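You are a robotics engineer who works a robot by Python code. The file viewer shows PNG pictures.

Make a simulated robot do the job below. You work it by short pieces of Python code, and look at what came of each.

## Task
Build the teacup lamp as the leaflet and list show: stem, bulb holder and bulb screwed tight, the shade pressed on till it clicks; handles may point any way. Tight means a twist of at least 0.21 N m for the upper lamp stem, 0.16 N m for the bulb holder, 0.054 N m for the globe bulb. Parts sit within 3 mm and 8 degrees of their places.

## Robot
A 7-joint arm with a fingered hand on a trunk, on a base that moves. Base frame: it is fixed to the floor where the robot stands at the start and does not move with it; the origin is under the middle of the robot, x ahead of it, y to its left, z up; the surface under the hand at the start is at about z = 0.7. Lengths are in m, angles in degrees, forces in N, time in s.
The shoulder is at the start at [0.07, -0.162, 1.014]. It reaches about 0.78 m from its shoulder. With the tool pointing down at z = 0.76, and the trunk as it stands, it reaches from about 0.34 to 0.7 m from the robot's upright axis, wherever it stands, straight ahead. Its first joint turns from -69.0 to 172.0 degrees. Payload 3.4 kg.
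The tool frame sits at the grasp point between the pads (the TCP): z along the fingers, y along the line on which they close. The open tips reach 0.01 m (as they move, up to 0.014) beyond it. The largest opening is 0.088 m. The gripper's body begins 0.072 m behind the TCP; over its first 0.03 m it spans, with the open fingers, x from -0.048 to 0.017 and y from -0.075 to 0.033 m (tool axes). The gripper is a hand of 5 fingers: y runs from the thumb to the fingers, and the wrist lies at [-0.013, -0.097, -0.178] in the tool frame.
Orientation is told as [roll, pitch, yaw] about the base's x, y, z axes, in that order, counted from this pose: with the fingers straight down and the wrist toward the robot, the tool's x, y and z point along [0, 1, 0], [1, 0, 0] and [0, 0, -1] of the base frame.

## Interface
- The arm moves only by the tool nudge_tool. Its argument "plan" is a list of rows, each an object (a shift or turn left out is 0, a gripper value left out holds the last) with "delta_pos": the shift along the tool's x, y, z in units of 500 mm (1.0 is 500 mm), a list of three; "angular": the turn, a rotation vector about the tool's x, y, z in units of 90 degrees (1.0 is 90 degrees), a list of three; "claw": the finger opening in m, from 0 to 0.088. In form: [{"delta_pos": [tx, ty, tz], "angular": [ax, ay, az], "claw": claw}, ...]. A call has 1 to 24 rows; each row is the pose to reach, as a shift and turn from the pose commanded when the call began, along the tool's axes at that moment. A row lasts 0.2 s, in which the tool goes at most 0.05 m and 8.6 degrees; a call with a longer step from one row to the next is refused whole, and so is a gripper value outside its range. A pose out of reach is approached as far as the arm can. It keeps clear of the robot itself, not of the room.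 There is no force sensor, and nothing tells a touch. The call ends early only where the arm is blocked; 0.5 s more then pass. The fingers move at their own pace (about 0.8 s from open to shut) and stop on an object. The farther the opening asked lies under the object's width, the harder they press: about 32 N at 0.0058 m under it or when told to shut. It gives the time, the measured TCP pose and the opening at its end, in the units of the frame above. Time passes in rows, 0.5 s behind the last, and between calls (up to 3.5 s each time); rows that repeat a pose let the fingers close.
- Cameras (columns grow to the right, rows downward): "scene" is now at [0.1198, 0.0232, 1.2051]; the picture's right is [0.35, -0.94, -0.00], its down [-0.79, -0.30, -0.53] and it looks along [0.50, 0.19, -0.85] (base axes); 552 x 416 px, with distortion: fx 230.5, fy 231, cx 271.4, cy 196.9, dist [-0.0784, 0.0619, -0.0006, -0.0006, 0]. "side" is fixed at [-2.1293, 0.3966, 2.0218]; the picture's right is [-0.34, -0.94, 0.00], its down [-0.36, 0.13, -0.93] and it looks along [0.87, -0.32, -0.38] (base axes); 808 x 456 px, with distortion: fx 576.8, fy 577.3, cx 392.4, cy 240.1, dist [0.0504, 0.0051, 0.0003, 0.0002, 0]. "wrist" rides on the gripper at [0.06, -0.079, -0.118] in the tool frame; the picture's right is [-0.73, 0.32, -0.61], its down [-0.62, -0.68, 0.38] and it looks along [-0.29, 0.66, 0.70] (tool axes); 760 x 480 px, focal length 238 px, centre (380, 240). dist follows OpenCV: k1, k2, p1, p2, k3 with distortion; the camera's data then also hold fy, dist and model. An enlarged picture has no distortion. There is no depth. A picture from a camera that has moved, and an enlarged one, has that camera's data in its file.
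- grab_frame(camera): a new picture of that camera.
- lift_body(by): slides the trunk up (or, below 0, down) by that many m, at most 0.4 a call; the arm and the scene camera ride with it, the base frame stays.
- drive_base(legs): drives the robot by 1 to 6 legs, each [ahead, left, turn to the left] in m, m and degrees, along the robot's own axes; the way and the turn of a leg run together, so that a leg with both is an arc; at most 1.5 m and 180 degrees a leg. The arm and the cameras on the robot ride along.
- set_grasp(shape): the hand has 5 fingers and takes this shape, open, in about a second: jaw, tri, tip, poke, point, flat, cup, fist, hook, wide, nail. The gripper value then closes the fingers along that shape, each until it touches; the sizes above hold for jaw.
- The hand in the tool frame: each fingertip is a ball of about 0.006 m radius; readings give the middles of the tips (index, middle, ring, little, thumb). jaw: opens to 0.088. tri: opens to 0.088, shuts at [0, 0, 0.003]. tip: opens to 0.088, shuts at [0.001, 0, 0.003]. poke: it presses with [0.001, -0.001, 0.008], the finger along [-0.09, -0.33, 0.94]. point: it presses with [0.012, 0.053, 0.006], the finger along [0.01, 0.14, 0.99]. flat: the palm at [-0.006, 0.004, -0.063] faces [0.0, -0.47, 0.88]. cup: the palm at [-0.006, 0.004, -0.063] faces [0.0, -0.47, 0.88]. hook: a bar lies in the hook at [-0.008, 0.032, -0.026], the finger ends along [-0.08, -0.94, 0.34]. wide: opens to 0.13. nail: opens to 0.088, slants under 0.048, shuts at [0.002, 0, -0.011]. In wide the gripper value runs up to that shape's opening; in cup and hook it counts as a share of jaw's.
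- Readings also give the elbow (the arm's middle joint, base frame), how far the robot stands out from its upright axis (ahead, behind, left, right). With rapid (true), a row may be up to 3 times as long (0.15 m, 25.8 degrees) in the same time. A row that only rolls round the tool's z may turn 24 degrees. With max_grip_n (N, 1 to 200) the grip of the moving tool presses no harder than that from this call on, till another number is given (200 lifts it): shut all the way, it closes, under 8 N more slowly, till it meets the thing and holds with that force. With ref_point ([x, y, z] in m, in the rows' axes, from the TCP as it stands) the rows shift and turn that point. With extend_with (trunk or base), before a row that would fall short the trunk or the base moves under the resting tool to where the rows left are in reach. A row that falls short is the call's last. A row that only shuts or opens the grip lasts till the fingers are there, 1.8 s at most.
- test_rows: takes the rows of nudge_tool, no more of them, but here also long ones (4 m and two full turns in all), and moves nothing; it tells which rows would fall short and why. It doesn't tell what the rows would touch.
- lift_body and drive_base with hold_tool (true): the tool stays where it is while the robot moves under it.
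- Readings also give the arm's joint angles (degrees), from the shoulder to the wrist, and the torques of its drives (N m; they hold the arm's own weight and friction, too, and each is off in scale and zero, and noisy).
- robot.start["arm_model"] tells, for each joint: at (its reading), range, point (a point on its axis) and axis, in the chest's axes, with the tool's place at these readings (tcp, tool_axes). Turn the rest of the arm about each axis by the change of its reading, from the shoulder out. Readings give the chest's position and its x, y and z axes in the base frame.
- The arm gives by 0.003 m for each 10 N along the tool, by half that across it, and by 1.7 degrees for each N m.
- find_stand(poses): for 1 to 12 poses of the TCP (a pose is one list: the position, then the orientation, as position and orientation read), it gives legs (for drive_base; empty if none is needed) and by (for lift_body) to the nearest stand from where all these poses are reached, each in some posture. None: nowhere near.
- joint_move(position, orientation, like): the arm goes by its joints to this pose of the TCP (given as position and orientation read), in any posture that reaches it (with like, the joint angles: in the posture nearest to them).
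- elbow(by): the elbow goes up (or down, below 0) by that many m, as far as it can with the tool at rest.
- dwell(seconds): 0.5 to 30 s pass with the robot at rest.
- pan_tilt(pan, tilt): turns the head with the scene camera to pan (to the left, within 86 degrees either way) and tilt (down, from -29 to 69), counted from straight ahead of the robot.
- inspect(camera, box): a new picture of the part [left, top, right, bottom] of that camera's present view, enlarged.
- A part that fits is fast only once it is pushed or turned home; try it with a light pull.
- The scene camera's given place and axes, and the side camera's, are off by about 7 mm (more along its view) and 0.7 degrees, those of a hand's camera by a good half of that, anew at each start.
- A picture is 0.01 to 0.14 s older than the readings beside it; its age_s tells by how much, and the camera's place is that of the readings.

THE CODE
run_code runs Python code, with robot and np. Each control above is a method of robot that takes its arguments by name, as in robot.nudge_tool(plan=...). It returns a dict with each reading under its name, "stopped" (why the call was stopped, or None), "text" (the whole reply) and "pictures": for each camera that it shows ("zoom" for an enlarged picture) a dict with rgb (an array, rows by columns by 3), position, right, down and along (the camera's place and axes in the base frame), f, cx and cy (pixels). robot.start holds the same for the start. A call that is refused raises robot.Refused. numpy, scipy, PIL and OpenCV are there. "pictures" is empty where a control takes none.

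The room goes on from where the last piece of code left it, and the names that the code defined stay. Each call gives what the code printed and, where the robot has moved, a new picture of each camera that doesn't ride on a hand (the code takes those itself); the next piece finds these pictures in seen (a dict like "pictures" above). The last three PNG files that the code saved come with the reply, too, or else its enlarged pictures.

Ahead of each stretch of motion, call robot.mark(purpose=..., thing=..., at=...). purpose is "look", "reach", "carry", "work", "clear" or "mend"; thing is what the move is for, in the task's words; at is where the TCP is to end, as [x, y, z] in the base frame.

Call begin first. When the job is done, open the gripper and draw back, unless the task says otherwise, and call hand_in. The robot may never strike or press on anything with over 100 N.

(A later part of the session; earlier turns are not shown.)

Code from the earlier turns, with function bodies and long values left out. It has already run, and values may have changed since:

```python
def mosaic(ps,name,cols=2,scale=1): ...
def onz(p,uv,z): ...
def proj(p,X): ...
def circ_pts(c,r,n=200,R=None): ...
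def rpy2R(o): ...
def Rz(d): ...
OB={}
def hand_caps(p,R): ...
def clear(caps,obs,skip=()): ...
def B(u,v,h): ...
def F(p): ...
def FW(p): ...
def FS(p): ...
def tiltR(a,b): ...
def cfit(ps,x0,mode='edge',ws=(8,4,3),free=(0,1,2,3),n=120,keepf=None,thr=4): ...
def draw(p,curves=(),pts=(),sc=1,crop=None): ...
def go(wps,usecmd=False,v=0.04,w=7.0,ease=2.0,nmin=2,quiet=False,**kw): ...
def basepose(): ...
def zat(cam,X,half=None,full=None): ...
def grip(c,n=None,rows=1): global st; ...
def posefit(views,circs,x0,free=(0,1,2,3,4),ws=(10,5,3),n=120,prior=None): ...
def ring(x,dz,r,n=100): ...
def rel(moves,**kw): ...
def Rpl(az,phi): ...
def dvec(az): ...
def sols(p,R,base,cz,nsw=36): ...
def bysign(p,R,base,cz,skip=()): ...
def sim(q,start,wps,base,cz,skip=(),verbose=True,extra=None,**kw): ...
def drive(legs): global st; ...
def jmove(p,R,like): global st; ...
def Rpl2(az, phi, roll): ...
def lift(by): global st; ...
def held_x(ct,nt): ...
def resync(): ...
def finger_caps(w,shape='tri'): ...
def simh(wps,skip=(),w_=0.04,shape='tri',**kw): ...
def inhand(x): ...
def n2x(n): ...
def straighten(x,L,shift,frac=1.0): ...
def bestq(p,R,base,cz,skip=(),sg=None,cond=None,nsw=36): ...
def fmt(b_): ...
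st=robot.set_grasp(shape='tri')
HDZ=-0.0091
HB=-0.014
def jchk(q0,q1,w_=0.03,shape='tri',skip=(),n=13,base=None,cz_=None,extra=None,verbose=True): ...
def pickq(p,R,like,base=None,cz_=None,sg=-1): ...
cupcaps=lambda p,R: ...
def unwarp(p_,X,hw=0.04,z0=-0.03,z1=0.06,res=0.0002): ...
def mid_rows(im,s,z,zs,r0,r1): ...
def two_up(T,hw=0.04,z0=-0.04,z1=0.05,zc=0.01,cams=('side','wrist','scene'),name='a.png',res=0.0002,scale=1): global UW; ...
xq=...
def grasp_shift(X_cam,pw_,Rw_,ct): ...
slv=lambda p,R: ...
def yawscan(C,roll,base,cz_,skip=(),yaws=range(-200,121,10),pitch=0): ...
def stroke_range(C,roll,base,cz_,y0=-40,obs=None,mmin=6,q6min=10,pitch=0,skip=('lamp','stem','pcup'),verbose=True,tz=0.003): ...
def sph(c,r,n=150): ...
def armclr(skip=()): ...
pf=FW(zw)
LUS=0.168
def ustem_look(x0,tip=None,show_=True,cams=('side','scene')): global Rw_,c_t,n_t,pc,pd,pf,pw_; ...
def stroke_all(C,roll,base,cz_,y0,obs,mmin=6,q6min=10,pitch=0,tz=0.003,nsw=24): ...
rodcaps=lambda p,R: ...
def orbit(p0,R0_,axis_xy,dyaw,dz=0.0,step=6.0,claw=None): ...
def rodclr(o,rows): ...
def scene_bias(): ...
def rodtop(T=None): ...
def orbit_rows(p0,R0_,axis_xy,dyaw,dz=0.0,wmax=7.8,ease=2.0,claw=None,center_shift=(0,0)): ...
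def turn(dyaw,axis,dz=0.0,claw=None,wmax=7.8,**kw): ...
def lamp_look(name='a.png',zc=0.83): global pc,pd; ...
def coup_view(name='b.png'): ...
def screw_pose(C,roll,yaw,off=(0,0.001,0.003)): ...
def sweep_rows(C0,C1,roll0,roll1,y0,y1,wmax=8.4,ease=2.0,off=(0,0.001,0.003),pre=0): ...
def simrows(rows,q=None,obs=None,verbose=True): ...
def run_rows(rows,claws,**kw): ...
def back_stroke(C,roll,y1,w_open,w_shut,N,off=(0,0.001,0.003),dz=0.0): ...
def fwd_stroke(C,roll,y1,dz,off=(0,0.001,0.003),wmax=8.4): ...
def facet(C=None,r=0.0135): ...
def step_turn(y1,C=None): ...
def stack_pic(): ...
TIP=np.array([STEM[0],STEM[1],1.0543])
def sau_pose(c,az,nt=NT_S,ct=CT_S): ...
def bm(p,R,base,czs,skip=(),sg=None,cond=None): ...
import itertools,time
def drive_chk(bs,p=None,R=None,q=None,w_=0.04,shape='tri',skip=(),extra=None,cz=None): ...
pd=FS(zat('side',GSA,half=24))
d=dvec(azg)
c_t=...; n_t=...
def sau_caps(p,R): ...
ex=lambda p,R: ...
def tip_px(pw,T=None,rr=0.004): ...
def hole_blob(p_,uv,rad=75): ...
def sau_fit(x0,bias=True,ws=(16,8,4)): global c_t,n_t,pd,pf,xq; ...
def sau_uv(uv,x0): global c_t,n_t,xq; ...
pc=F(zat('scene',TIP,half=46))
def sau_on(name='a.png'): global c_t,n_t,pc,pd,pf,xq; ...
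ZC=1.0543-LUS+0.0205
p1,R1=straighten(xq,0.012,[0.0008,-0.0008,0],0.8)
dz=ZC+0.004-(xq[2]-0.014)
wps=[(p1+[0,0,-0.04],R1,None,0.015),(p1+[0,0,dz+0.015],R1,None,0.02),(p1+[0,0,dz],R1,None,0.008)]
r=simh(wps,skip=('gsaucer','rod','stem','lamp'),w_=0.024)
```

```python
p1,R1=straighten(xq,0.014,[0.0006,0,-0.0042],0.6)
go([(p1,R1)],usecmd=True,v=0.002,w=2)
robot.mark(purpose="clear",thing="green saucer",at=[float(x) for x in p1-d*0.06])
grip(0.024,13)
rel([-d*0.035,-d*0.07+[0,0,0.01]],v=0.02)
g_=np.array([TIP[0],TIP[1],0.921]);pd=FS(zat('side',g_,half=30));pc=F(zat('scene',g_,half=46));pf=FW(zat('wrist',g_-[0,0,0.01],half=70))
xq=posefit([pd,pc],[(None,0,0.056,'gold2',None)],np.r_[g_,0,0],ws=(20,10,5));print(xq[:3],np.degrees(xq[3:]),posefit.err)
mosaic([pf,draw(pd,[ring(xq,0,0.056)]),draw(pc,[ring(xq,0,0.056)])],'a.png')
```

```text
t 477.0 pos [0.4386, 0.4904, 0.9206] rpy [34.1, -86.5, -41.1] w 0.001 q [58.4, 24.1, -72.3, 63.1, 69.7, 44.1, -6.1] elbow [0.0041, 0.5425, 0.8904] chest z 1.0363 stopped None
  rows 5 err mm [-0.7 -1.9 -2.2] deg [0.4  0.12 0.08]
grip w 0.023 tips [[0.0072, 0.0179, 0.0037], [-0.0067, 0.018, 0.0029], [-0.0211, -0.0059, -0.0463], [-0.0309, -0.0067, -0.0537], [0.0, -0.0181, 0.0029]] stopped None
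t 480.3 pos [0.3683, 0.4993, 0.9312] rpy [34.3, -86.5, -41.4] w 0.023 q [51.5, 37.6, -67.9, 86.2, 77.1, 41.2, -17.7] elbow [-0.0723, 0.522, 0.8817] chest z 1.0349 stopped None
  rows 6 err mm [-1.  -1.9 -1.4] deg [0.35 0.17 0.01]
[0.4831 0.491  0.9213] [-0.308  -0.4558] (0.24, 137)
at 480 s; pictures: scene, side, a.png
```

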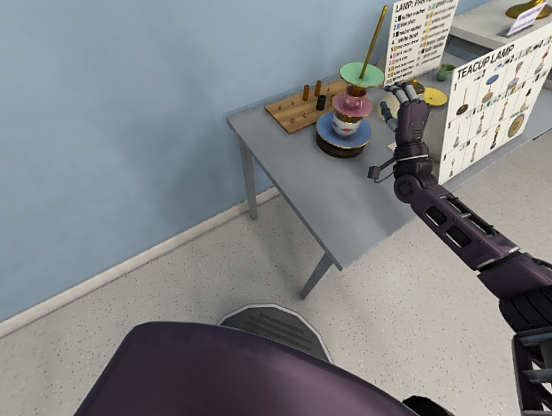

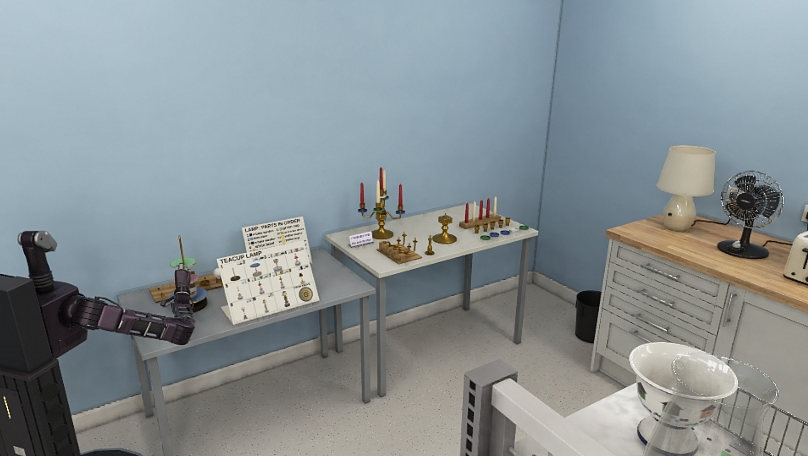

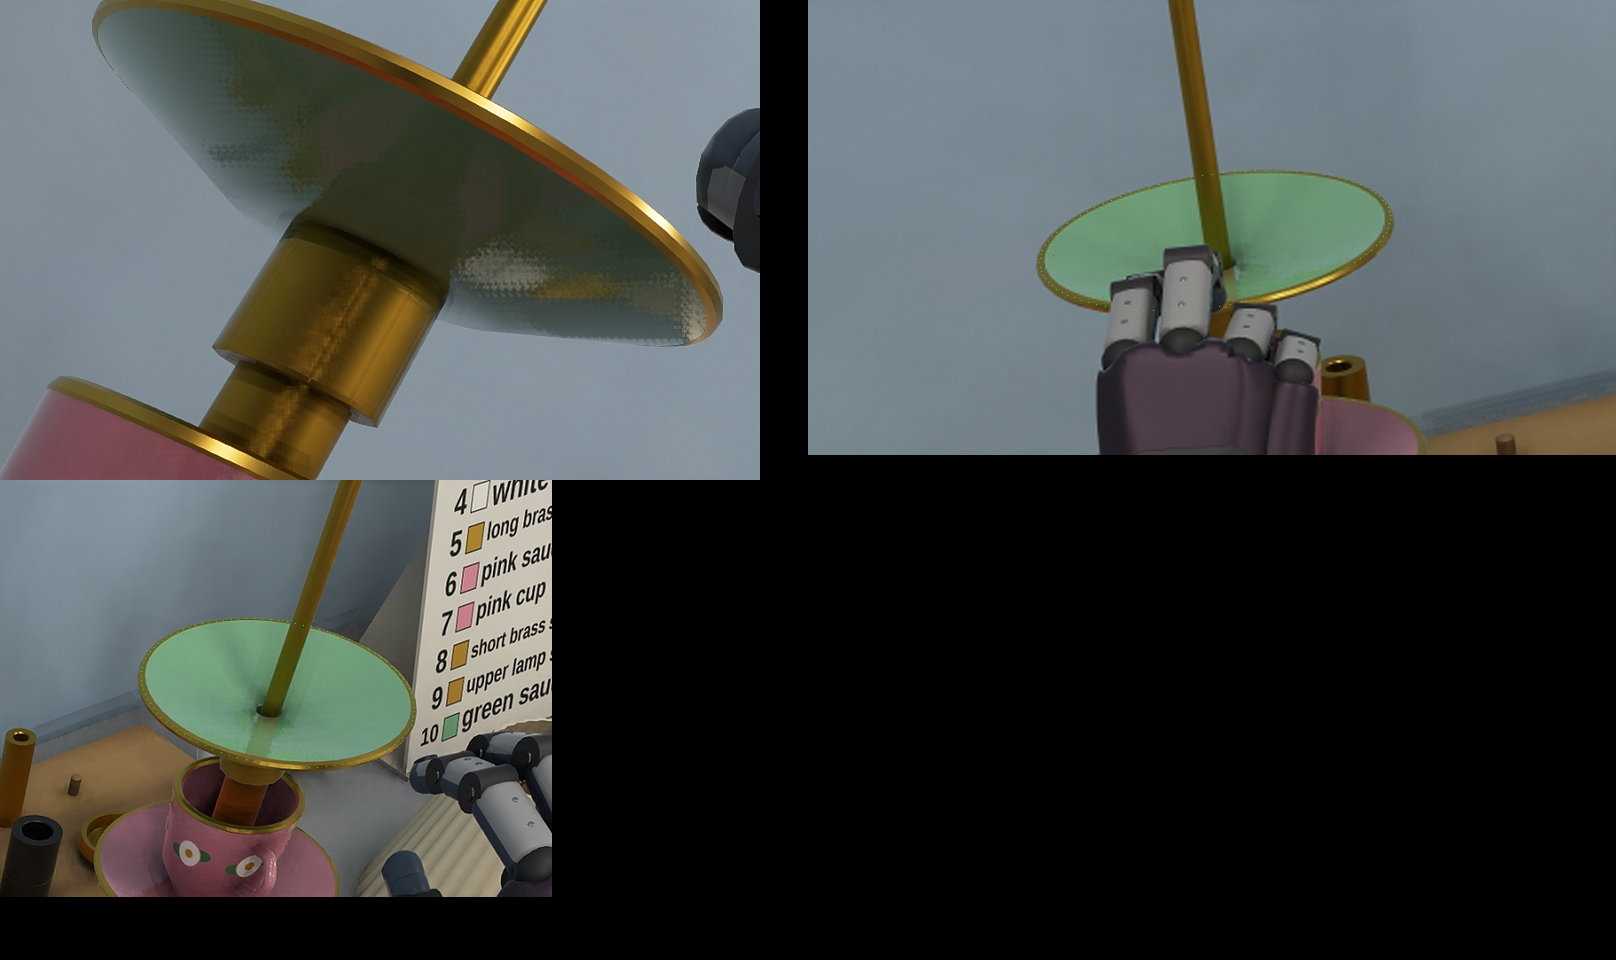

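```python
OB['gsau']=np.vstack([circ_pts(np.array([TIP[0],TIP[1],0.9225]),0.0575,60),circ_pts(np.array([TIP[0],TIP[1],0.917]),0.04,40),circ_pts(np.array([TIP[0],TIP[1],0.913]),0.022,20)]);OB.pop('gsaucer',None)
GCU=np.array([0.673,-0.091,0.7475]);YCU=np.array([0.7375,0.2476,0.7475]);YSA=np.array([0.5755,0.0441,0.7135])
OB['ysau']=np.vstack([circ_pts(YSA+[0,0,0.001],0.0575,60),circ_pts(YSA-[0,0,0.005],0.035,30)])
pc=F(zat('scene',GCU,half=30));pc2=F(zat('scene',YSA,half=46));pd=FS(zat('side',GCU+[-0.05,0.05,0],half=60))
mosaic([draw(pc,[circ_pts(GCU,0.0273)]),draw(pc2,[circ_pts(YSA,0.056)]),pd],'a.png')
```

```text
at 480 s; pictures: a.png
```

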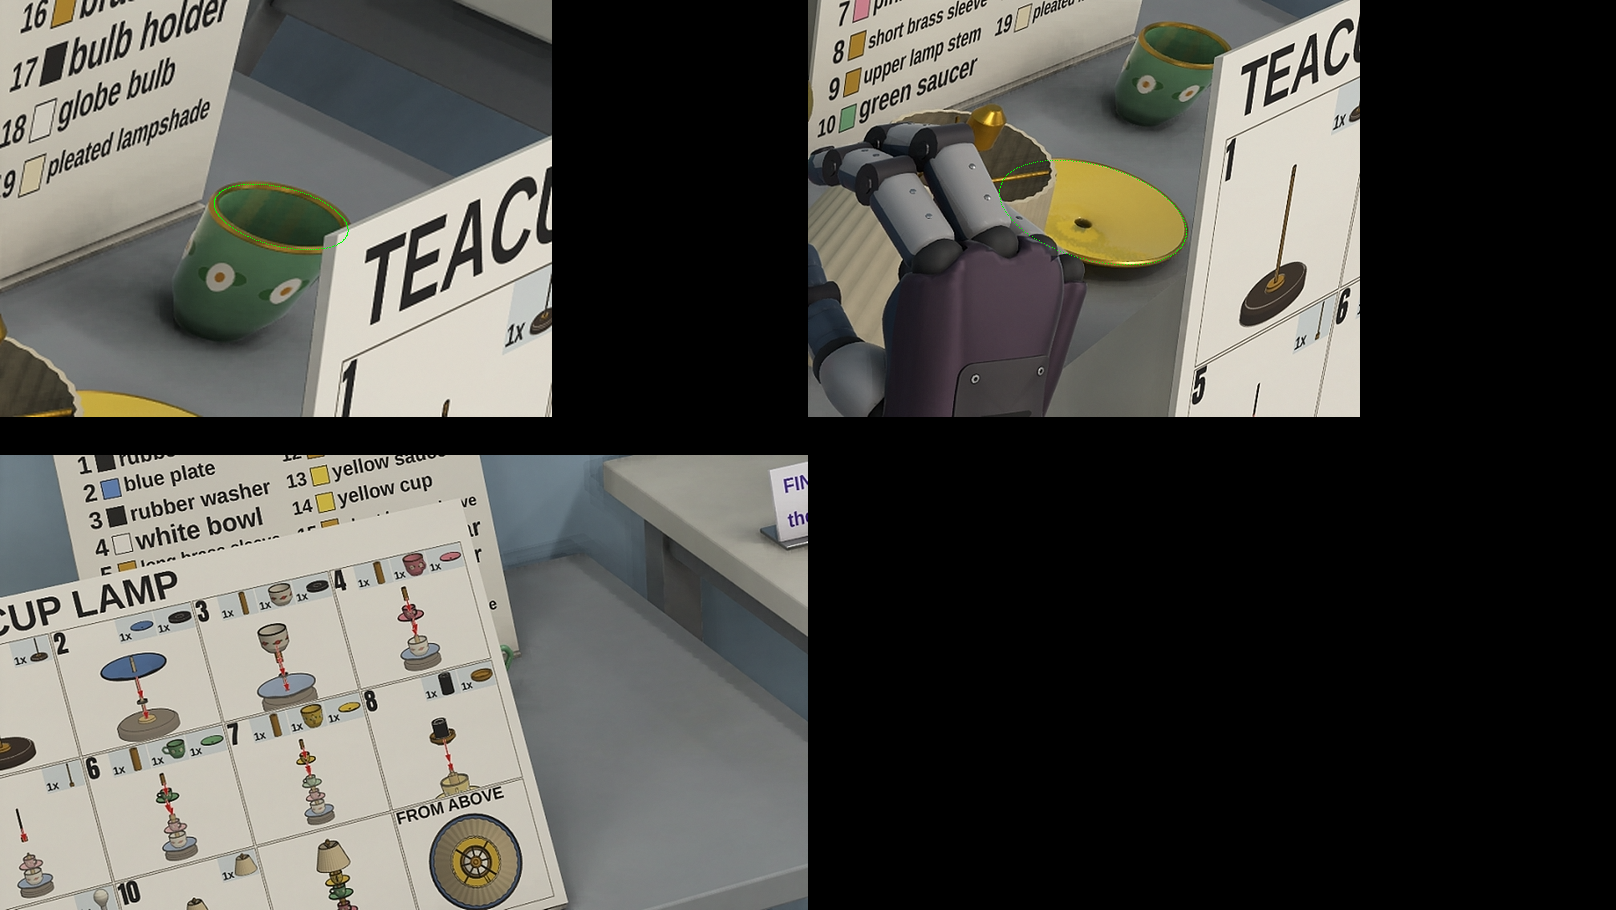

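```python
def hclr(p,R,w,skip,shape='tri'): return clear(hand_caps(p,R)+finger_caps(w,shape)(p,R),OB,skip)
S3=np.array([0.7076,0.5184,0.7648]);S4=np.array([0.7198,0.4638,0.7648])
T_={'gcup':(GCU-[0,0,0.009],0.076,('gcup',),(-35,-15,15,35)),'s4':(S4-[0,0,0.007],0.04,('s4',),(-90,-60,-30,0,30,60)),'s3':(S3-[0,0,0.007],0.04,('s3',),(-90,-60,-30,0,30,60)),'ycup':(YCU-[0,0,0.009],0.076,('ycup',),(-120,-90,-60,-45,45,60,90))}
ok={}
for k,(p_,w_,sk,ys) in T_.items():
    ok[k]=[]
    for y in ys:
        c=hclr(p_,rpy2R([22,0,12.8+y]),w_,sk);print(k,y,'%.3f %s'%c[:2],end=' | ')
        if c[0]>0.004: ok[k].append(y)
    print()
t0=time.time()
for (u,v,h) in [(0.24,0.22,0),(0.16,0.22,0),(0.10,0.2,0),(0.2,0.12,0),(0.2,0.22,20),(0.2,0.22,-20),(0.16,0.28,0)]:
    b=B(u,v,h);print((u,v,h))
    for k,(p_,w_,sk,ys) in T_.items():
        r=[(bestq(p_,rpy2R([22,0,12.8+y]),b,cz,sk,nsw=24),y,cz) for y in ok[k] for cz in(1.18,1.26)];r=[x for x in r if x[0]]
        if r: x=max(r,key=lambda t:t[0][0]);print('   ',k,x[1:],fmt(x[0]),'c%.3f'%x[0][3][0])
        else: print('   ',k,'none')
    r=[]
    for y in(-30,0,30,60):
        for cz in(1.36,1.44):
            a=bestq(TIP+[0,0,0.055],rpy2R([22,0,12.8+y]),b,cz,nsw=24);c=a and bestq(TIP-[0,0,0.103],rpy2R([22,0,12.8+y]),b,cz,nsw=24)
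            if c: r.append((min(a[0],c[0]),y,cz,fmt(a),fmt(c)))
    print('    lamp',max(r)[1:] if r else None)
print(time.time()-t0)
```

```text
gcup -35 0.027 table | gcup -15 0.024 list | gcup 15 0.021 list | gcup 35 0.025 list | 
s4 -90 0.008 s3 | s4 -60 0.014 gsau | s4 -30 0.028 holder | s4 0 0.021 wall | s4 30 0.012 wall | s4 60 -0.003 wall | 
s3 -90 0.004 s4 | s3 -60 0.003 s4 | s3 -30 0.005 s4 | s3 0 0.007 s4 | s3 30 0.015 wall | s3 60 0.002 wall | 
ycup -120 0.007 list | ycup -90 0.010 list | ycup -60 0.005 list | ycup -45 -0.007 list | ycup 45 -0.036 list | ycup 60 -0.035 list | ycup 90 -0.016 wall | 
(0.24, 0.22, 0)
    gcup (-35, 1.18) m68 [  9  74 -51  76  43  -7  77] ez1.08 c0.025
    s4 (0, 1.18) m37 [ 56  14 -86  65  31 -37  80] ez1.01 c0.038
    s3 (0, 1.18) m28 [ 55   5 -84  57  29 -39  80] ez1.01 c0.036
    ycup (-60, 1.26) m20 [  53   23 -105   62   16  -59  152] ez1.08 c0.055
    lamp (60, 1.44, 'm38 [  70   21 -101  106   64  -36   38] ez1.33', 'm38 [ 42  15 -89  77  67 -32   3] ez1.21')
(0.16, 0.22, 0)
    gcup (-35, 1.26) m67 [  1  56 -38  74  12 -14  92] ez1.07 c0.041
    s4 (0, 1.18) m23 [ 55   0 -83  52  28 -39  79] ez1.01 c0.035
    s3 (0, 1.18) m 9 [ 59 -14 -93  33  37 -32  81] ez1.03 c0.048
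    ycup (-60, 1.26) m17 [  51   12 -103   56   17  -64  150] ez1.06 c0.055
    lamp (60, 1.36, 'm31 [ 77   8 -94 101  69 -45  45] ez1.29', 'm28 [ 49   5 -87  82  58 -42  21] ez1.16')
(0.1, 0.2, 0)
    gcup (-15, 1.26) m69 [ 20  58 -65  71  29  -4  74] ez1.09 c0.092
    s4 none
    s3 none
    ycup (-60, 1.26) m20 [ 46  -3 -85  35   6 -60 139] ez1.05 c0.038
    lamp (30, 1.36, 'm18 [ 73  -5 -92  97  41 -63  86] ez1.27', 'm17 [ 44  -6 -87  77  21 -51  69] ez1.14')
(0.2, 0.12, 0)
    gcup (-35, 1.18) m61 [ 40  62 -74  63  56 -13  67] ez1.06 c0.029
    s4 none
    s3 none
    ycup (-60, 1.18) m30 [  68    9 -117   42   43  -51  138] ez1.05 c0.032
    lamp (30, 1.36, 'm34 [  90   11 -108   99   54  -39   86] ez1.35', 'm32 [ 52   9 -86  79  37 -41  57] ez1.17')
(0.2, 0.22, 20)
    gcup (-35, 1.26) m55 [ -7  73 -68  65 107  26  39] ez1.15 c0.038
    s4 (30, 1.18) m55 [ 59  36 -92  68  75 -21  32] ez1.04 c0.068
    s3 (30, 1.18) m50 [ 60  27 -90  61  70 -23  37] ez1.04 c0.068
    ycup (-60, 1.26) m13 [ 41  42 -91  76  12 -68 158] ez1.07 c0.055
    lamp (60, 1.44, 'm29 [  74   37 -107  115   45  -33   65] ez1.36', 'm53 [ 42  30 -90  87  48 -24  33] ez1.23')
(0.2, 0.22, -20)
    gcup (-15, 1.18) m58 [ 46  51 -75  64 106 -23  -9] ez1.04 c0.058
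    s4 none
    s3 none
    ycup (-60, 1.18) m18 [  70   -5 -124   61   36  -61  149] ez1.06 c0.054
    lamp (30, 1.36, 'm16 [ 70  -7 -93 106  44 -62  76] ez1.26', 'm18 [ 40  -5 -90  87  27 -51  53] ez1.13')
(0.16, 0.28, 0)
    gcup (-15, 1.26) m68 [  2  66 -54  72  29   7  72] ez1.11 c0.078
    s4 (30, 1.18) m31 [ 55   8 -85  62  59 -32  34] ez1.00 c0.068
    s3 (30, 1.18) m21 [ 60  -2 -96  51  65 -26  39] ez1.02 c0.068
    ycup (-60, 1.26) m12 [  63   10 -133   74 -151   69   -4] ez1.11 c0.055
    lamp (60, 1.36, 'm30 [ 76   7 -95 113  56 -50  61] ez1.28', 'm30 [ 44   7 -89  94  44 -46  35] ez1.14')
10.946752548217773
at 480 s; pictures: none, as the robot has not moved
```

```python
import linecache
t0=time.time()
for azr in (50,70,90,110,130):
    az=12.8+azr;dd=dvec(az);pk=np.r_[YSA[:2],0.72]
    print(azr,['%.3f %s'%hclr(p_,R_,w_,('ysau','gcup','table'))[:2] for p_,R_,w_ in[(pk-dd*0.07,Rpl2(az,47,6),0.024),(pk-dd*0.03+[0,0,0.04],Rpl(az,5),0.004),(pk-dd*0.04+[0,0,0.25],Rpl(az,5),0.004)]])
for (u,v,h) in [(0.22,0.22,10),(0.2,0.22,20),(0.24,0.24,20),(0.2,0.26,30),(0.2,0.16,20),(0.1,0.2,20),(0.0,0.15,20),(0.0,0.15,0),(-0.1,0.1,10)]:
    b=B(u,v,h);print((u,v,h))
    for azr in (60,80,100):
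        az=12.8+azr;dd=dvec(az);pk=np.r_[YSA[:2],0.72];r=[]
        for cz in(1.18,1.26,1.34):
            a=bestq(pk-dd*0.06,Rpl2(az,47,6),b,cz,('gcup',),nsw=36);c=a and bestq(pk-dd*0.03+[0,0,0.05],Rpl(az,5),b,cz,('gcup',),nsw=36)
            if c: r.append((min(a[0],c[0]),cz,fmt(a),fmt(c)))
        print('    pick',azr,max(r)[1:] if r else None)
    r=[]
    for azr in (30,60,90,120):
        az=12.8+azr;dd=dvec(az)
        for cz in(1.28,1.36,1.44):
            a=bestq(TIP-dd*0.044+[0,0,0.03],Rpl(az,5),b,cz,nsw=24);c=a and bestq(TIP-dd*0.044-[0,0,0.07],Rpl(az,5),b,cz,nsw=24)
            if c: r.append((min(a[0],c[0]),azr,cz,fmt(a),fmt(c)))
    for x in sorted(r)[::-1][:2]: print('    lamp',x[1:])
print(time.time()-t0)
```

```text
50 ['0.046 leaflet', '0.042 leaflet', '0.018 leaflet']
70 ['0.083 leaflet', '0.102 leaflet', '0.057 leaflet']
90 ['0.089 list', '0.099 list', '0.093 leaflet']
110 ['0.065 list', '0.055 list', '0.122 leaflet']
130 ['0.045 list', '0.023 list', '0.121 list']
(0.22, 0.22, 10)
    pick 60 (1.26, 'm40 [  37   73 -107   79  105  -21  123] ez1.16', 'm33 [ -21   61  -27   62  -23   48 -133] ez1.10')
    pick 80 (1.18, 'm40 [ 28  83 -81  89  95 -41 109] ez1.13', 'm24 [  19   80  -82   67   -7   57 -144] ez1.10')
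    pick 100 (1.18, 'm35 [ 46  79 -96  82  97 -46  88] ez1.12', 'm 8 [  60   66 -136   50    3   73 -158] ez1.09')
    lamp (120, 1.36, 'm39 [  79   38 -108  101  -54   41  -74] ez1.30', 'm40 [  65   32 -107   86  -52   39  -88] ez1.24')
    lamp (120, 1.44, 'm40 [  68   34 -107   89  -53   39  -85] ez1.33', 'm39 [  55   25 -106   67  -46   42 -104] ez1.27')
(0.2, 0.22, 20)
    pick 60 (1.26, 'm56 [-10  77 -59  82 -83  19 -51] ez1.16', 'm28 [  -2   72  -86   65 -136  -52    8] ez1.14')
    pick 80 (1.26, 'm55 [  5  75 -72  75 108 -26 100] ez1.16', 'm18 [  -5   65  -64   45    1   63 -154] ez1.11')
    pick 100 (1.18, 'm43 [-12  86 -45  87  99 -38  90] ez1.14', 'm12 [  38   78 -113   57    1   69 -159] ez1.10')
    lamp (120, 1.44, 'm39 [ 55  45 -90  95 112 -42 105] ez1.30', 'm40 [ 46  35 -90  73 121 -41  84] ez1.25')
    lamp (120, 1.36, 'm36 [ 65  50 -90 107 112 -45 117] ez1.27', 'm39 [ 53  43 -90  91 113 -42 102] ez1.21')
(0.24, 0.24, 20)
    pick 60 None
    pick 80 (1.18, 'm 0 [-66  71  18  87  92 -45 100] ez1.12', 'm17 [ -46   76  -21   62   -4   64 -151] ez1.10')
    pick 100 (1.18, 'm18 [-48  86 -13  82 108 -36  78] ez1.14', 'm 3 [  26   76 -107   45    4   78 -164] ez1.09')
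    lamp (120, 1.44, 'm41 [ 53  52 -91 102 112 -40 104] ez1.31', 'm42 [ 43  42 -90  81 120 -39  83] ez1.26')
    lamp (120, 1.36, 'm30 [ 64  58 -91 114 111 -44 115] ez1.28', 'm41 [ 51  50 -91  99 113 -40 100] ez1.22')
(0.2, 0.26, 30)
    pick 60 (1.26, 'm46 [   4   80 -101   85 -106  -10  -13] ez1.18', 'm23 [ -38   66  -55   63 -134  -58    2] ez1.13')
    pick 80 (1.26, 'm48 [ -18   79  -69   79  -21   10 -122] ez1.18', 'm15 [ -40   57  -24   46   -7   66 -157] ez1.11')
    pick 100 None
    lamp (120, 1.44, 'm34 [ 49  59 -90 110 104 -31 114] ez1.32', 'm52 [ 39  48 -90  89 -62  29 -91] ez1.26')
    lamp (120, 1.36, 'm23 [  86   61 -123  121  117  -22  117] ez1.33', 'm38 [ 47  57 -90 106 106 -30 110] ez1.23')
(0.2, 0.16, 20)
    pick 60 (1.26, 'm41 [  34   74 -106   73  -55   20  -69] ez1.16', 'm33 [ -23   61  -27   56  -11   48 -136] ez1.10')
    pick 80 (1.18, 'm43 [ 21  85 -76  82 106 -38 104] ez1.13', 'm21 [  11   80  -77   60    4   60 -147] ez1.10')
    pick 100 None
    lamp (90, 1.44, 'm37 [  51   51  -90  107 -111   22  -17] ez1.30', 'm57 [ 41  41 -90  86 -86  14 -51] ez1.25')
    lamp (120, 1.36, 'm35 [  83   44 -112   91  -40   43  -86] ez1.32', 'm37 [  68   37 -110   75  -37   42 -100] ez1.25')
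(0.1, 0.2, 20)
    pick 60 (1.26, 'm45 [ -10   69  -49   95 -119   35  -16] ez1.13', 'm41 [  10   72  -92   84 -123  -35   -8] ez1.14')
    pick 80 (1.26, 'm50 [  18   72  -79   88 -104   31  -43] ez1.14', 'm36 [ -16   64  -39   71  -23   42 -136] ez1.11')
    pick 100 (1.18, 'm37 [ 28  81 -79  98  81 -44 117] ez1.12', 'm29 [  22   80  -80   78  -19   52 -139] ez1.10')
    lamp (120, 1.36, 'm42 [  78   30 -105   91  -55   37  -66] ez1.29', 'm43 [  65   24 -104   75  -50   36  -83] ez1.23')
    lamp (120, 1.28, 'm41 [  88   33 -104   98  -53   40  -58] ez1.26', 'm42 [  75   29 -105   88  -55   37  -69] ez1.20')
(0.0, 0.15, 20)
    pick 60 (1.34, 'm49 [  27   49  -89   71 -115   29   -8] ez1.14', 'm54 [ -12   36  -23   65  -55   26 -111] ez1.08')
    pick 80 (1.26, 'm40 [  35   60  -89   87 -110   41  -28] ez1.12', 'm50 [   1   59  -49   78  -38   31 -115] ez1.08')
    pick 100 (1.26, 'm39 [  51   56 -108   78   85  -38  125] ez1.13', 'm33 [  35   57  -92   60  -18   48 -135] ez1.10')
    lamp (90, 1.28, 'm43 [  83   20  -98   97 -109   34   15] ez1.24', 'm41 [  61   18  -85   88 -118   36    0] ez1.13')
    lamp (90, 1.36, 'm42 [  63   19  -85   90 -118   38    3] ez1.23', 'm37 [  53   14  -86   74 -114   28  -13] ez1.18')
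(0.0, 0.15, 0)
    pick 60 (1.34, 'm45 [  41   30 -102   60 -108   36  -20] ez1.12', 'm56 [  17   35  -66   58  -41   22 -114] ez1.09')
    pick 80 (1.26, 'm33 [  52   38 -103   76 -105   48  -35] ez1.10', 'm50 [  39   46  -91   70  -36   31 -112] ez1.08')
    pick 100 (1.18, 'm30 [  71   39 -117   84   87  -51  127] ez1.09', 'm33 [  61   46 -107   73  -34   48 -114] ez1.06')
    lamp (90, 1.28, 'm17 [ 76  -6 -89  78 -98  42  -8] ez1.21', 'm15 [ 64  -8 -93  68 -99  35 -20] ez1.15')
    lamp (60, 1.28, 'm11 [  71  -12  -90   92   35  -62 -128] ez1.18', 'm11 [  48  -12  -85   83   21  -56 -143] ez1.09')
(-0.1, 0.1, 10)
    pick 60 (1.34, 'm44 [  42   23 -101   51 -104   37  -14] ez1.12', 'm53 [  20   30  -67   57  -41   12 -107] ez1.08')
    pick 80 (1.26, 'm33 [  59   31 -114   69  -95   42  -27] ez1.11', 'm56 [  41   42  -91   69  -36   22 -104] ez1.07')
    pick 100 (1.26, 'm34 [  59   25 -113   55   95  -47  121] ez1.10', 'm32 [  50   31 -104   44  -22   49 -123] ez1.08')
18.230689525604248
at 480 s; pictures: none, as the robot has not moved
```

```python
FR=B(0.19,0.20,20);b,cz=basepose();CZ=1.26;up=CZ-cz
Rc_=rpy2R([22,0,12.8-25]);pg=GCU-[0,0,0.009];ph=pg+[-0.03,0,0.27]
for x in sols(ph,Rc_,FR,CZ,36):
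    if x[3]<10: continue
    print(x[0].round().astype(int),'ez %.2f'%x[1][2],end=' -> ');sim(x[0],(ph,Rc_),[(pg+[0,0,0.06],Rc_),(pg,Rc_)],FR,CZ,skip=('gcup',),extra=finger_caps(0.076))
```

```text
at 480 s; pictures: none, as the robot has not moved
```

```python
for CZ,hz in[(1.26,0.12),(1.34,0.2),(1.40,0.26),(1.44,0.28)]:
  ph=pg+[-0.02,0,hz];print(CZ,hz,bysign(ph,Rc_,FR,CZ))
for x in sols(pg+[-0.01,0,0.10],Rc_,FR,1.26,36):
    if x[3]<10: continue
    print(x[0].round().astype(int),'ez %.2f'%x[1][2],end=' -> ');sim(x[0],(pg+[-0.01,0,0.10],Rc_),[(pg+[0,0,0.06],Rc_),(pg,Rc_)],FR,1.26,skip=('gcup',),extra=finger_caps(0.076))
```

```text
1.26 0.12  | m30 [-36  32  51  90  66 -50   4] ez1.05 c0.04 | m 8 [ -53   46   39   90 -104   28 -164] ez1.12 c0.07
1.34 0.2  | m30 [-36  32  51  90  66 -50   4] ez1.13 c0.10 | m 8 [ -53   46   39   90 -104   28 -164] ez1.20 c0.12
1.4 0.26  | m30 [-36  32  51  90  66 -50   4] ez1.19 c0.16 | m 8 [ -53   46   39   90 -104   28 -164] ez1.26 c0.17
1.44 0.28  | m31 [-35  32  48  87  67 -46   2] ez1.22 c0.18 | m 8 [ -56   52   31   87  -98   18 -164] ez1.32 c0.19
[-33  34  47  85  67 -46   2] ez 1.04 -> q [-18  32  39  57  78 -38 -24] margin 34 err 0.000 |q6|min 38 dq 9 ez 1.02 arm -0.013 leaflet hand 0.026 list rows 5
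[-54  53  30  85  84 -18  15] ez 1.14 -> q [-26  43  19  57 101 -24 -24] margin 14 err 0.000 |q6|min 17 dq 14 ez 1.05 arm 0.010 leaflet hand 0.026 list rows 5
[-49  48  34  85  79 -25  12] ez 1.11 -> q [-25  41  22  57  96 -26 -23] margin 19 err 0.000 |q6|min 24 dq 12 ez 1.04 arm 0.007 leaflet hand 0.026 list rows 5
[-44  43  38  85  75 -33   9] ez 1.09 -> q [-23  38  27  57  90 -29 -23] margin 24 err 0.000 |q6|min 29 dq 11 ez 1.04 arm 0.002 leaflet hand 0.026 list rows 5
[-39  38  42  85  71 -39   6] ez 1.07 -> q [-21  35  33  57  84 -33 -23] margin 29 err 0.000 |q6|min 33 dq 9 ez 1.03 arm -0.005 leaflet hand 0.026 list rows 5
at 480 s; pictures: none, as the robot has not moved
```

```python
for stand in [(0.19,0.2,0),(0.16,0.22,0),(0.14,0.22,8),(0.16,0.24,-5),(0.12,0.2,10)]:
  for y in(-10,-25):
    for CZ in(1.26,1.32):
      b_=B(*stand);Rc_=rpy2R([22,0,12.8+y]);best=[]
      for x in sols(pg+[-0.01,0,0.10],Rc_,b_,CZ,24):
        if x[3]<10 or x[0][2]>0: continue
        r=sim(x[0],(pg+[-0.01,0,0.10],Rc_),[(pg+[0,0,0.06],Rc_),(pg,Rc_)],b_,CZ,skip=('gcup',),verbose=False)
        if r['err']<1e-3: best.append((round(r['arm'][0],3),round(r['m']),x[0].round().astype(int).tolist(),r['q'].round().astype(int).tolist()))
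      print(stand,y,CZ,sorted(best)[::-1][:1],len(best),[x[0] for x in best])
```

```text
(0.19, 0.2, 0) -10 1.26 [(np.float64(0.05), 40, [52, 76, -101, 76, 2, 12, 112], [35, 56, -88, 42, 11, 25, 100])] 5 [np.float64(0.05), np.float64(0.038), np.float64(0.038), np.float64(0.027), np.float64(0.02)]
(0.19, 0.2, 0) -10 1.32 [] 0 []
(0.19, 0.2, 0) -25 1.26 [(np.float64(0.046), 48, [7, 75, -45, 85, 55, -11, 57], [39, 60, -99, 56, 72, 12, 56])] 5 [np.float64(0.04), np.float64(0.046), np.float64(0.046), np.float64(0.03), np.float64(0.021)]
(0.19, 0.2, 0) -25 1.32 [(np.float64(0.009), 15, [38, 69, -93, 71, 101, 7, 22], [34, 38, -118, 17, 59, 29, 90])] 9 [np.float64(0.009), np.float64(0.009), np.float64(0.009), np.float64(0.009), np.float64(0.009), np.float64(0.009), np.float64(-0.001), np.float64(-0.001), np.float64(-0.002)]
(0.16, 0.22, 0) -10 1.26 [(np.float64(0.076), 56, [44, 79, -93, 86, 8, 4, 104], [27, 61, -78, 58, 11, 15, 95])] 4 [np.float64(0.076), np.float64(0.059), np.float64(0.051), np.float64(0.042)]
(0.16, 0.22, 0) -10 1.32 [(np.float64(0.048), 15, [58, 67, -124, 73, 71, 18, 52], [38, 40, -132, 25, 67, 37, 79])] 10 [np.float64(0.047), np.float64(0.048), np.float64(0.046), np.float64(0.046), np.float64(0.034), np.float64(0.035), np.float64(0.026), np.float64(0.026), np.float64(0.022), np.float64(0.019)]
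(0.16, 0.22, 0) -25 1.26 [(np.float64(0.059), 29, [36, 80, -85, 94, -10, -13, 131], [16, 61, -63, 69, -33, -3, 143])] 5 [np.float64(0.059), np.float64(0.057), np.float64(0.057), np.float64(0.053), np.float64(0.053)]
(0.16, 0.22, 0) -25 1.32 [(np.float64(0.051), 24, [58, 69, -124, 81, 124, 20, 9], [39, 48, -119, 45, 92, 24, 51])] 6 [np.float64(0.051), np.float64(0.022), np.float64(0.038), np.float64(0.046), np.float64(0.046), np.float64(0.021)]
(0.14, 0.22, 8) -10 1.26 [(np.float64(0.088), 55, [-4, 86, -51, 91, 78, 7, 37], [15, 67, -72, 65, 46, 14, 65])] 3 [np.float64(0.088), np.float64(0.088), np.float64(0.065)]
(0.14, 0.22, 8) -10 1.32 [(np.float64(0.072), 17, [53, 74, -125, 78, 87, 23, 38], [36, 50, -130, 40, 83, 37, 63])] 8 [np.float64(0.072), np.float64(0.072), np.float64(0.07), np.float64(0.07), np.float64(0.061), np.float64(0.037), np.float64(0.037), np.float64(0.031)]
(0.14, 0.22, 8) -25 1.26 [(np.float64(0.065), 25, [-21, 85, -35, 99, -27, -17, 152], [-8, 63, -38, 74, -27, -6, 135])] 3 [np.float64(0.065), np.float64(0.065), np.float64(0.062)]
(0.14, 0.22, 8) -25 1.32 [(np.float64(0.063), 23, [53, 75, -124, 86, 126, 27, 10], [36, 54, -122, 53, 109, 31, 41])] 6 [np.float64(0.063), np.float64(0.055), np.float64(0.042), np.float64(0.047), np.float64(0.053), np.float64(0.053)]
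(0.16, 0.24, -5) -10 1.26 [(np.float64(0.074), 29, [47, 77, -94, 88, -36, 4, 145], [21, 57, -63, 61, -31, 14, 125])] 5 [np.float64(0.074), np.float64(0.074), np.float64(0.063), np.float64(0.054), np.float64(0.044)]
(0.16, 0.24, -5) -10 1.32 [(np.float64(0.059), 15, [59, 65, -123, 75, 70, 15, 49], [42, 40, -132, 32, 66, 34, 73])] 8 [np.float64(0.059), np.float64(0.059), np.float64(0.055), np.float64(0.038), np.float64(0.038), np.float64(0.029), np.float64(0.024), np.float64(0.018)]
(0.16, 0.24, -5) -25 1.26 [(np.float64(0.062), 43, [40, 78, -88, 96, -1, -14, 119], [21, 60, -69, 71, -20, -5, 129])] 7 [np.float64(0.062), np.float64(0.058), np.float64(0.058), np.float64(0.053), np.float64(0.053), np.float64(0.041), np.float64(0.042)]
(0.16, 0.24, -5) -25 1.32 [(np.float64(0.054), 26, [58, 67, -122, 83, 129, 19, 0], [39, 47, -113, 48, 89, 20, 45])] 8 [np.float64(0.054), np.float64(0.033), np.float64(0.033), np.float64(0.043), np.float64(0.05), np.float64(0.05), np.float64(0.025), np.float64(0.014)]
(0.12, 0.2, 10) -10 1.26 [(np.float64(0.093), 54, [3, 85, -58, 92, 105, 6, 11], [17, 67, -75, 66, 57, 13, 56])] 3 [np.float64(0.093), np.float64(0.093), np.float64(0.093)]
(0.12, 0.2, 10) -10 1.32 [(np.float64(0.076), 18, [54, 74, -125, 80, 95, 22, 32], [38, 50, -129, 42, 86, 35, 61])] 7 [np.float64(0.076), np.float64(0.076), np.float64(0.075), np.float64(0.075), np.float64(0.069), np.float64(0.042), np.float64(0.038)]
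(0.12, 0.2, 10) -25 1.26 [(np.float64(0.071), 27, [-9, 85, -45, 100, -21, -20, 147], [-4, 63, -44, 75, -27, -10, 138])] 2 [np.float64(0.071), np.float64(0.067)]
(0.12, 0.2, 10) -25 1.32 [(np.float64(0.066), 23, [54, 74, -124, 87, 132, 28, 6], [37, 54, -120, 54, 113, 29, 37])] 6 [np.float64(0.066), np.float64(0.058), np.float64(0.049), np.float64(0.051), np.float64(0.053), np.float64(0.053)]
at 480 s; pictures: none, as the robot has not moved
```

```python
F1=B(0.15,0.23,0);b,cz=basepose();CZH=1.41;Rc_=rpy2R([22,0,12.8-12]);ph=pg+[-0.015,0,0.13]
qh=pickq(ph,Rc_,[40,80,-88,90,10,-5,105],base=F1,cz_=1.26,sg=-1);qh2=pickq(ph,Rc_,[40,80,-88,90,10,5,105],base=F1,cz_=1.26,sg=1);print(qh.round(),qh2.round())
for q_ in(qh,qh2): sim(q_,(ph,Rc_),[(pg+[0,0,0.06],Rc_),(pg,Rc_)],F1,1.26,skip=('gcup',),extra=finger_caps(0.076))
def rebase(p,R,b0,b1,dz=0): 
    Rd=Rz(b1[2]-b0[2]);return np.array([b1[0],b1[1],dz])+Rd@(np.array(p)-[b0[0],b0[1],0]),Rd@R
pj,Rj=rebase(ph,Rc_,F1,b,CZH-1.26)
jchk(st['joint angles'],qh,cz_=CZH)
route=[b,B(0.85,0.0,-35),B(0.62,-0.05,-15),B(0.36,0.03,-5),F1]
legs,_,_=drive_chk(route,pj,Rj,qh,cz=CZH)
```

```text
[ 38.  86. -85.  97.  38.  -2.  75.] [  77.   85. -128.   97.  126.    3.  -10.]
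q [ 25  63 -79  65  30  10  77] margin 49 err 0.000 |q6|min 0 dq 8 ez 1.11 arm 0.082 leaflet hand 0.023 list rows 6
q [  42   62 -108   65   68   17   52] margin 29 err 0.000 |q6|min 3 dq 23 ez 1.13 arm 0.086 leaflet hand 0.023 list rows 6
0.0 [0.371 0.505 1.307] [ 31. -87. -38.] hand 0.254 rod arm 0.292 rod
0.08 [0.356 0.501 1.277] [ 20. -81. -23.] hand 0.235 rod arm 0.303 leaflet
0.17 [0.337 0.495 1.245] [ 20. -74. -21.] hand 0.222 rod arm 0.306 leaflet
0.25 [0.315 0.488 1.213] [ 22. -66. -21.] hand 0.217 rod arm 0.313 leaflet
0.33 [0.289 0.481 1.182] [ 24. -59. -22.] hand 0.223 rod arm 0.325 leaflet
0.42 [0.26  0.472 1.152] [ 26. -51. -23.] hand 0.232 rod arm 0.340 leaflet
0.5 [0.228 0.463 1.124] [ 27. -43. -25.] hand 0.224 leaflet arm 0.359 leaflet
0.58 [0.192 0.454 1.098] [ 28. -35. -28.] hand 0.222 leaflet arm 0.380 leaflet
0.67 [0.154 0.444 1.075] [ 28. -27. -31.] hand 0.234 leaflet arm 0.403 leaflet
0.75 [0.113 0.434 1.056] [ 28. -19. -35.] hand 0.256 leaflet arm 0.428 leaflet
0.83 [0.07  0.425 1.04 ] [ 27. -12. -39.] hand 0.282 leaflet arm 0.454 leaflet
0.92 [0.025 0.415 1.027] [ 25.  -5. -45.] hand 0.311 leaflet arm 0.481 leaflet
1.0 [-0.021  0.406  1.019] [ 22.  -0. -51.] hand 0.345 leaflet arm 0.508 leaflet
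[-0.03  -0.162 17.1  ] leg clearance 0.09399999999999997 max v 0.133
[ 0.052 -0.231 20.   ] leg clearance 0.059 max v -0.0
[ 0.124 -0.242 10.   ] leg clearance 0.04899999999999999 max v 0.03
[ 0.209 -0.201  5.   ] leg clearance 0.08899999999999997 max v 0.23
hand (np.float64(0.03330942496823479), 'leaflet') arm (np.float64(0.16627770622564814), 'leaflet') end [-0.235  0.621  1.018]
at 480 s; pictures: none, as the robot has not moved
```

```python
robot.mark(purpose="reach",thing="green cup",at=[float(x) for x in pg])
CZH=1.432;b,cz=basepose();lift(CZH-cz);b,cz=basepose()
pj,Rj=rebase(ph,Rc_,F1,b,cz-1.26);jmove(pj,Rj,qh)
legs,_,_=drive_chk([basepose()[0]]+route[1:]);drive(legs);resync();print(armclr())
```

```text
t 485.5 pos [0.3673, 0.4994, 1.3288] rpy [35.2, -86.6, -42.3] w 0.023 q [51.6, 37.7, -68.2, 86.1, 77.1, 41.5, -17.6] elbow [-0.0729, 0.5194, 1.2775] chest z 1.4334 stopped None
t 487.8 pos [-0.0227, 0.4064, 1.0424] rpy [22.0, -0.2, -51.3] w 0.023 q [25.7, 86.0, -71.8, 99.1, 37.6, -4.3, 74.5] elbow [-0.3045, 0.5278, 1.39] chest z 1.4317 stopped None
err [-2.3 -0.8  0.9] [-0.14 -0.08 -0.02]
[-0.03  -0.162 17.1  ] leg clearance 0.09399999999999997 max v 0.133
[ 0.052 -0.231 20.   ] leg clearance 0.059 max v -0.0
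[ 0.124 -0.242 10.   ] leg clearance 0.04899999999999999 max v 0.03
[ 0.209 -0.201  5.   ] leg clearance 0.08899999999999997 max v 0.23
hand (np.float64(0.05635523417802762), 'leaflet') arm (np.float64(0.18997043162423355), 'leaflet') end [-0.235  0.621  1.042]
t 494.7 pos [0.6436, -0.1099, 1.0419] rpy [22.2, -0.1, 0.1] w 0.023 q [26.3, 86.0, -72.4, 99.1, 38.5, -4.3, 73.9] elbow [0.3723, -0.2514, 1.3921] chest z 1.4328 stopped None
base (0.1751, 0.1872, 11.9) [0.1438 0.2122 0.    ]
(np.float64(0.2269061811848369), 'leaflet', 1)
at 495 s; pictures: scene, side
```

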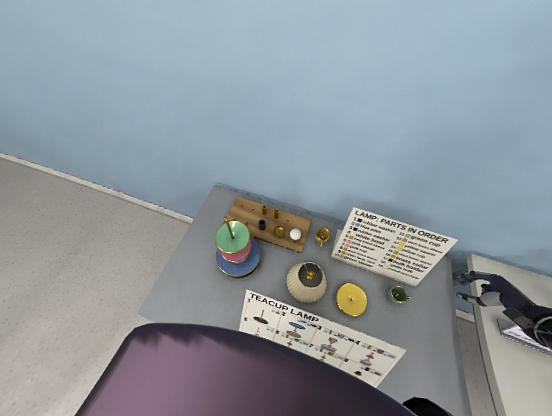

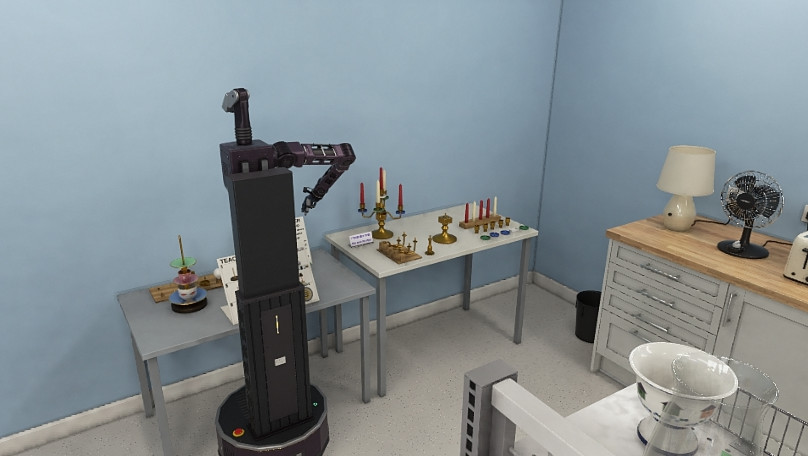

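```python
ims=[]
g_=np.array([0.4831,0.491,0.9213]);pc=F(zat('scene',g_+[0,0,0.03],half=34));x=posefit([pc],[(None,0,0.056,'gold2',None)],np.r_[g_,0,0],free=(0,1),ws=(20,10,5));print('gsau',x[:3]-g_,posefit.err);ims.append(draw(pc,[ring(x,0,0.056)],pts=[TIP]))
for nm,X,r in(('gcup',GCU,0.0273),('ycup',YCU,0.0273),('ysau',YSA,0.056)):
    pc=F(zat('scene',X,half=26));x=posefit([pc],[(None,0,r,'gold2',None)],np.r_[X,0,0],free=(0,1),ws=(30,15,8,5));print(nm,x[:3],x[:3]-X,posefit.err);ims.append(draw(pc,[ring(x,0,r)]));globals()['pc_'+nm]=pc
ims.append(F(zat('scene',np.array([0.67,0.43,0.74]),half=40)));ims.append(F(zat('scene',np.array([0.5475,0.216,0.79]),half=30)))
mosaic(ims,'a.png',cols=3)
```

```text
gsau [-0.0004 -0.0003  0.    ] (0.0, 74)
gcup [ 0.6723 -0.091   0.7475] [-0.0007  0.      0.    ] (0.0, 3)
Traceback (most recent call last):
  File "code244", line 4, in <module>
    pc=F(zat('scene',X,half=26));x=posefit([pc],[(None,0,r,'gold2',None)],np.r_[X,0,0],free=(0,1),ws=(30,15,8,5));print(nm,x[:3],x[:3]-X,posefit.err);ims.append(draw(pc,[ring(x,0,r)]));globals()['pc_'+nm]=pc
                                   ~~~~~~~^^^^^^^^^^^^^^^^^^^^^^^^^^^^^^^^^^^^^^^^^^^^^^^^^^^^^^^^^^^^^^^^^^^^^^^
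  File "code28", line 16, in posefit
    s=least_squares(f,x[free],loss='cauchy',f_scale=0.7,x_scale=np.array([1e-3]*3+[2e-2]*2)[free]);x[free]=s.x
  File "code28", line 15, in f
    return np.concatenate([circ_res(p,e,z[:3]+nr*dz,r,nr) for p,e,dz,r in E]+([prior(z)] if prior else []))
           ~~~~~~~~~~~~~~^^^^^^^^^^^^^^^^^^^^^^^^^^^^^^^^^^^^^^^^^^^^^^^^^^^^^^^^^^^^^^^^^^^^^^^^^^^^^^^^^^
ValueError: need at least one array to concatenate
at 495 s; pictures: 1923_zoom.png, 1925_zoom.png, 1927_zoom.png
```

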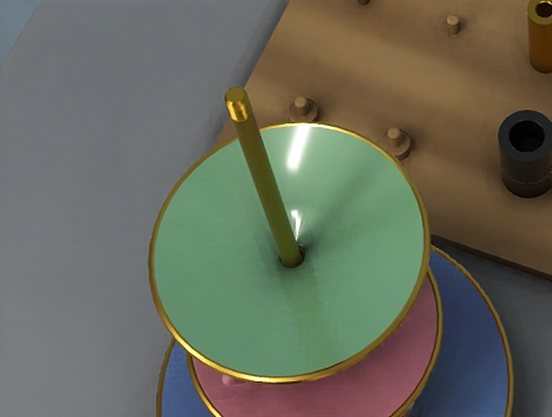

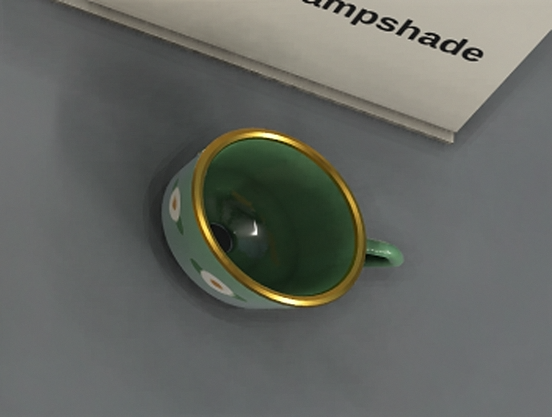

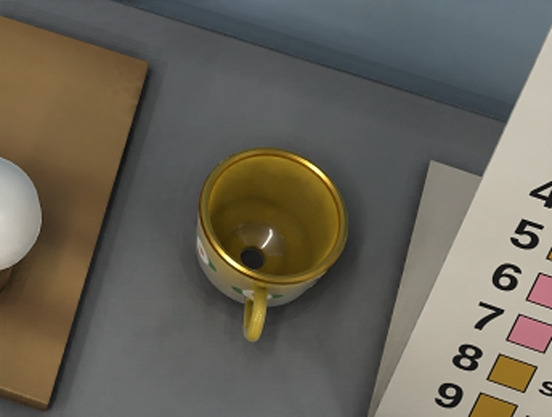

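```python
ims=[];FIT={}
for nm,X,r in(('gcup',GCU,0.0273),('ycup',YCU,0.0273),('ysau',YSA,0.056)):
    pc=F(zat('scene',X,half=26));globals()['pc_'+nm]=pc
    try:
        x=cfit([pc],list(X)+[r],'gold2' if nm=='gcup' else 'edge',(12,10) if nm=='gcup' else (6,4),free=(0,1,3));print(nm,x[:4],x[:3]-X,cfit.err)
    except Exception as e: print(nm,e);x=np.r_[X,r]
    FIT[nm]=x;ims.append(draw(pc,[circ_pts(x[:3],x[3])]))
ims.append(F(zat('scene',np.array([0.67,0.43,0.74]),half=40)));ims.append(F(zat('scene',np.array([0.5475,0.216,0.79]),half=30)))
mosaic(ims,'a.png',cols=3)
for nm,uv in(('gcup',(402,259)),('ycup',(253,336))):
    h=onz(globals()['pc_'+nm],uv,0.733)-FIT[nm][:3];print(nm,'handle az',np.degrees(np.arctan2(h[1],h[0])),np.hypot(*h[:2]))
```

```text
gcup [ 0.6723 -0.091   0.7475  0.0273] [-0.0007  0.      0.    ] (0.19715416329612923, 120)
ycup [0.7359 0.2479 0.7475 0.0286] [-0.0016  0.0003  0.    ] (1.1078433005466057, 120)
ysau [0.5744 0.0433 0.7135 0.0562] [-0.0011 -0.0008  0.    ] (0.5154590689023321, 120)
gcup handle az -71.71162862005158 0.04832518986600063
ycup handle az -160.94118545685473 0.04503800987961482
at 495 s; pictures: a.png
```

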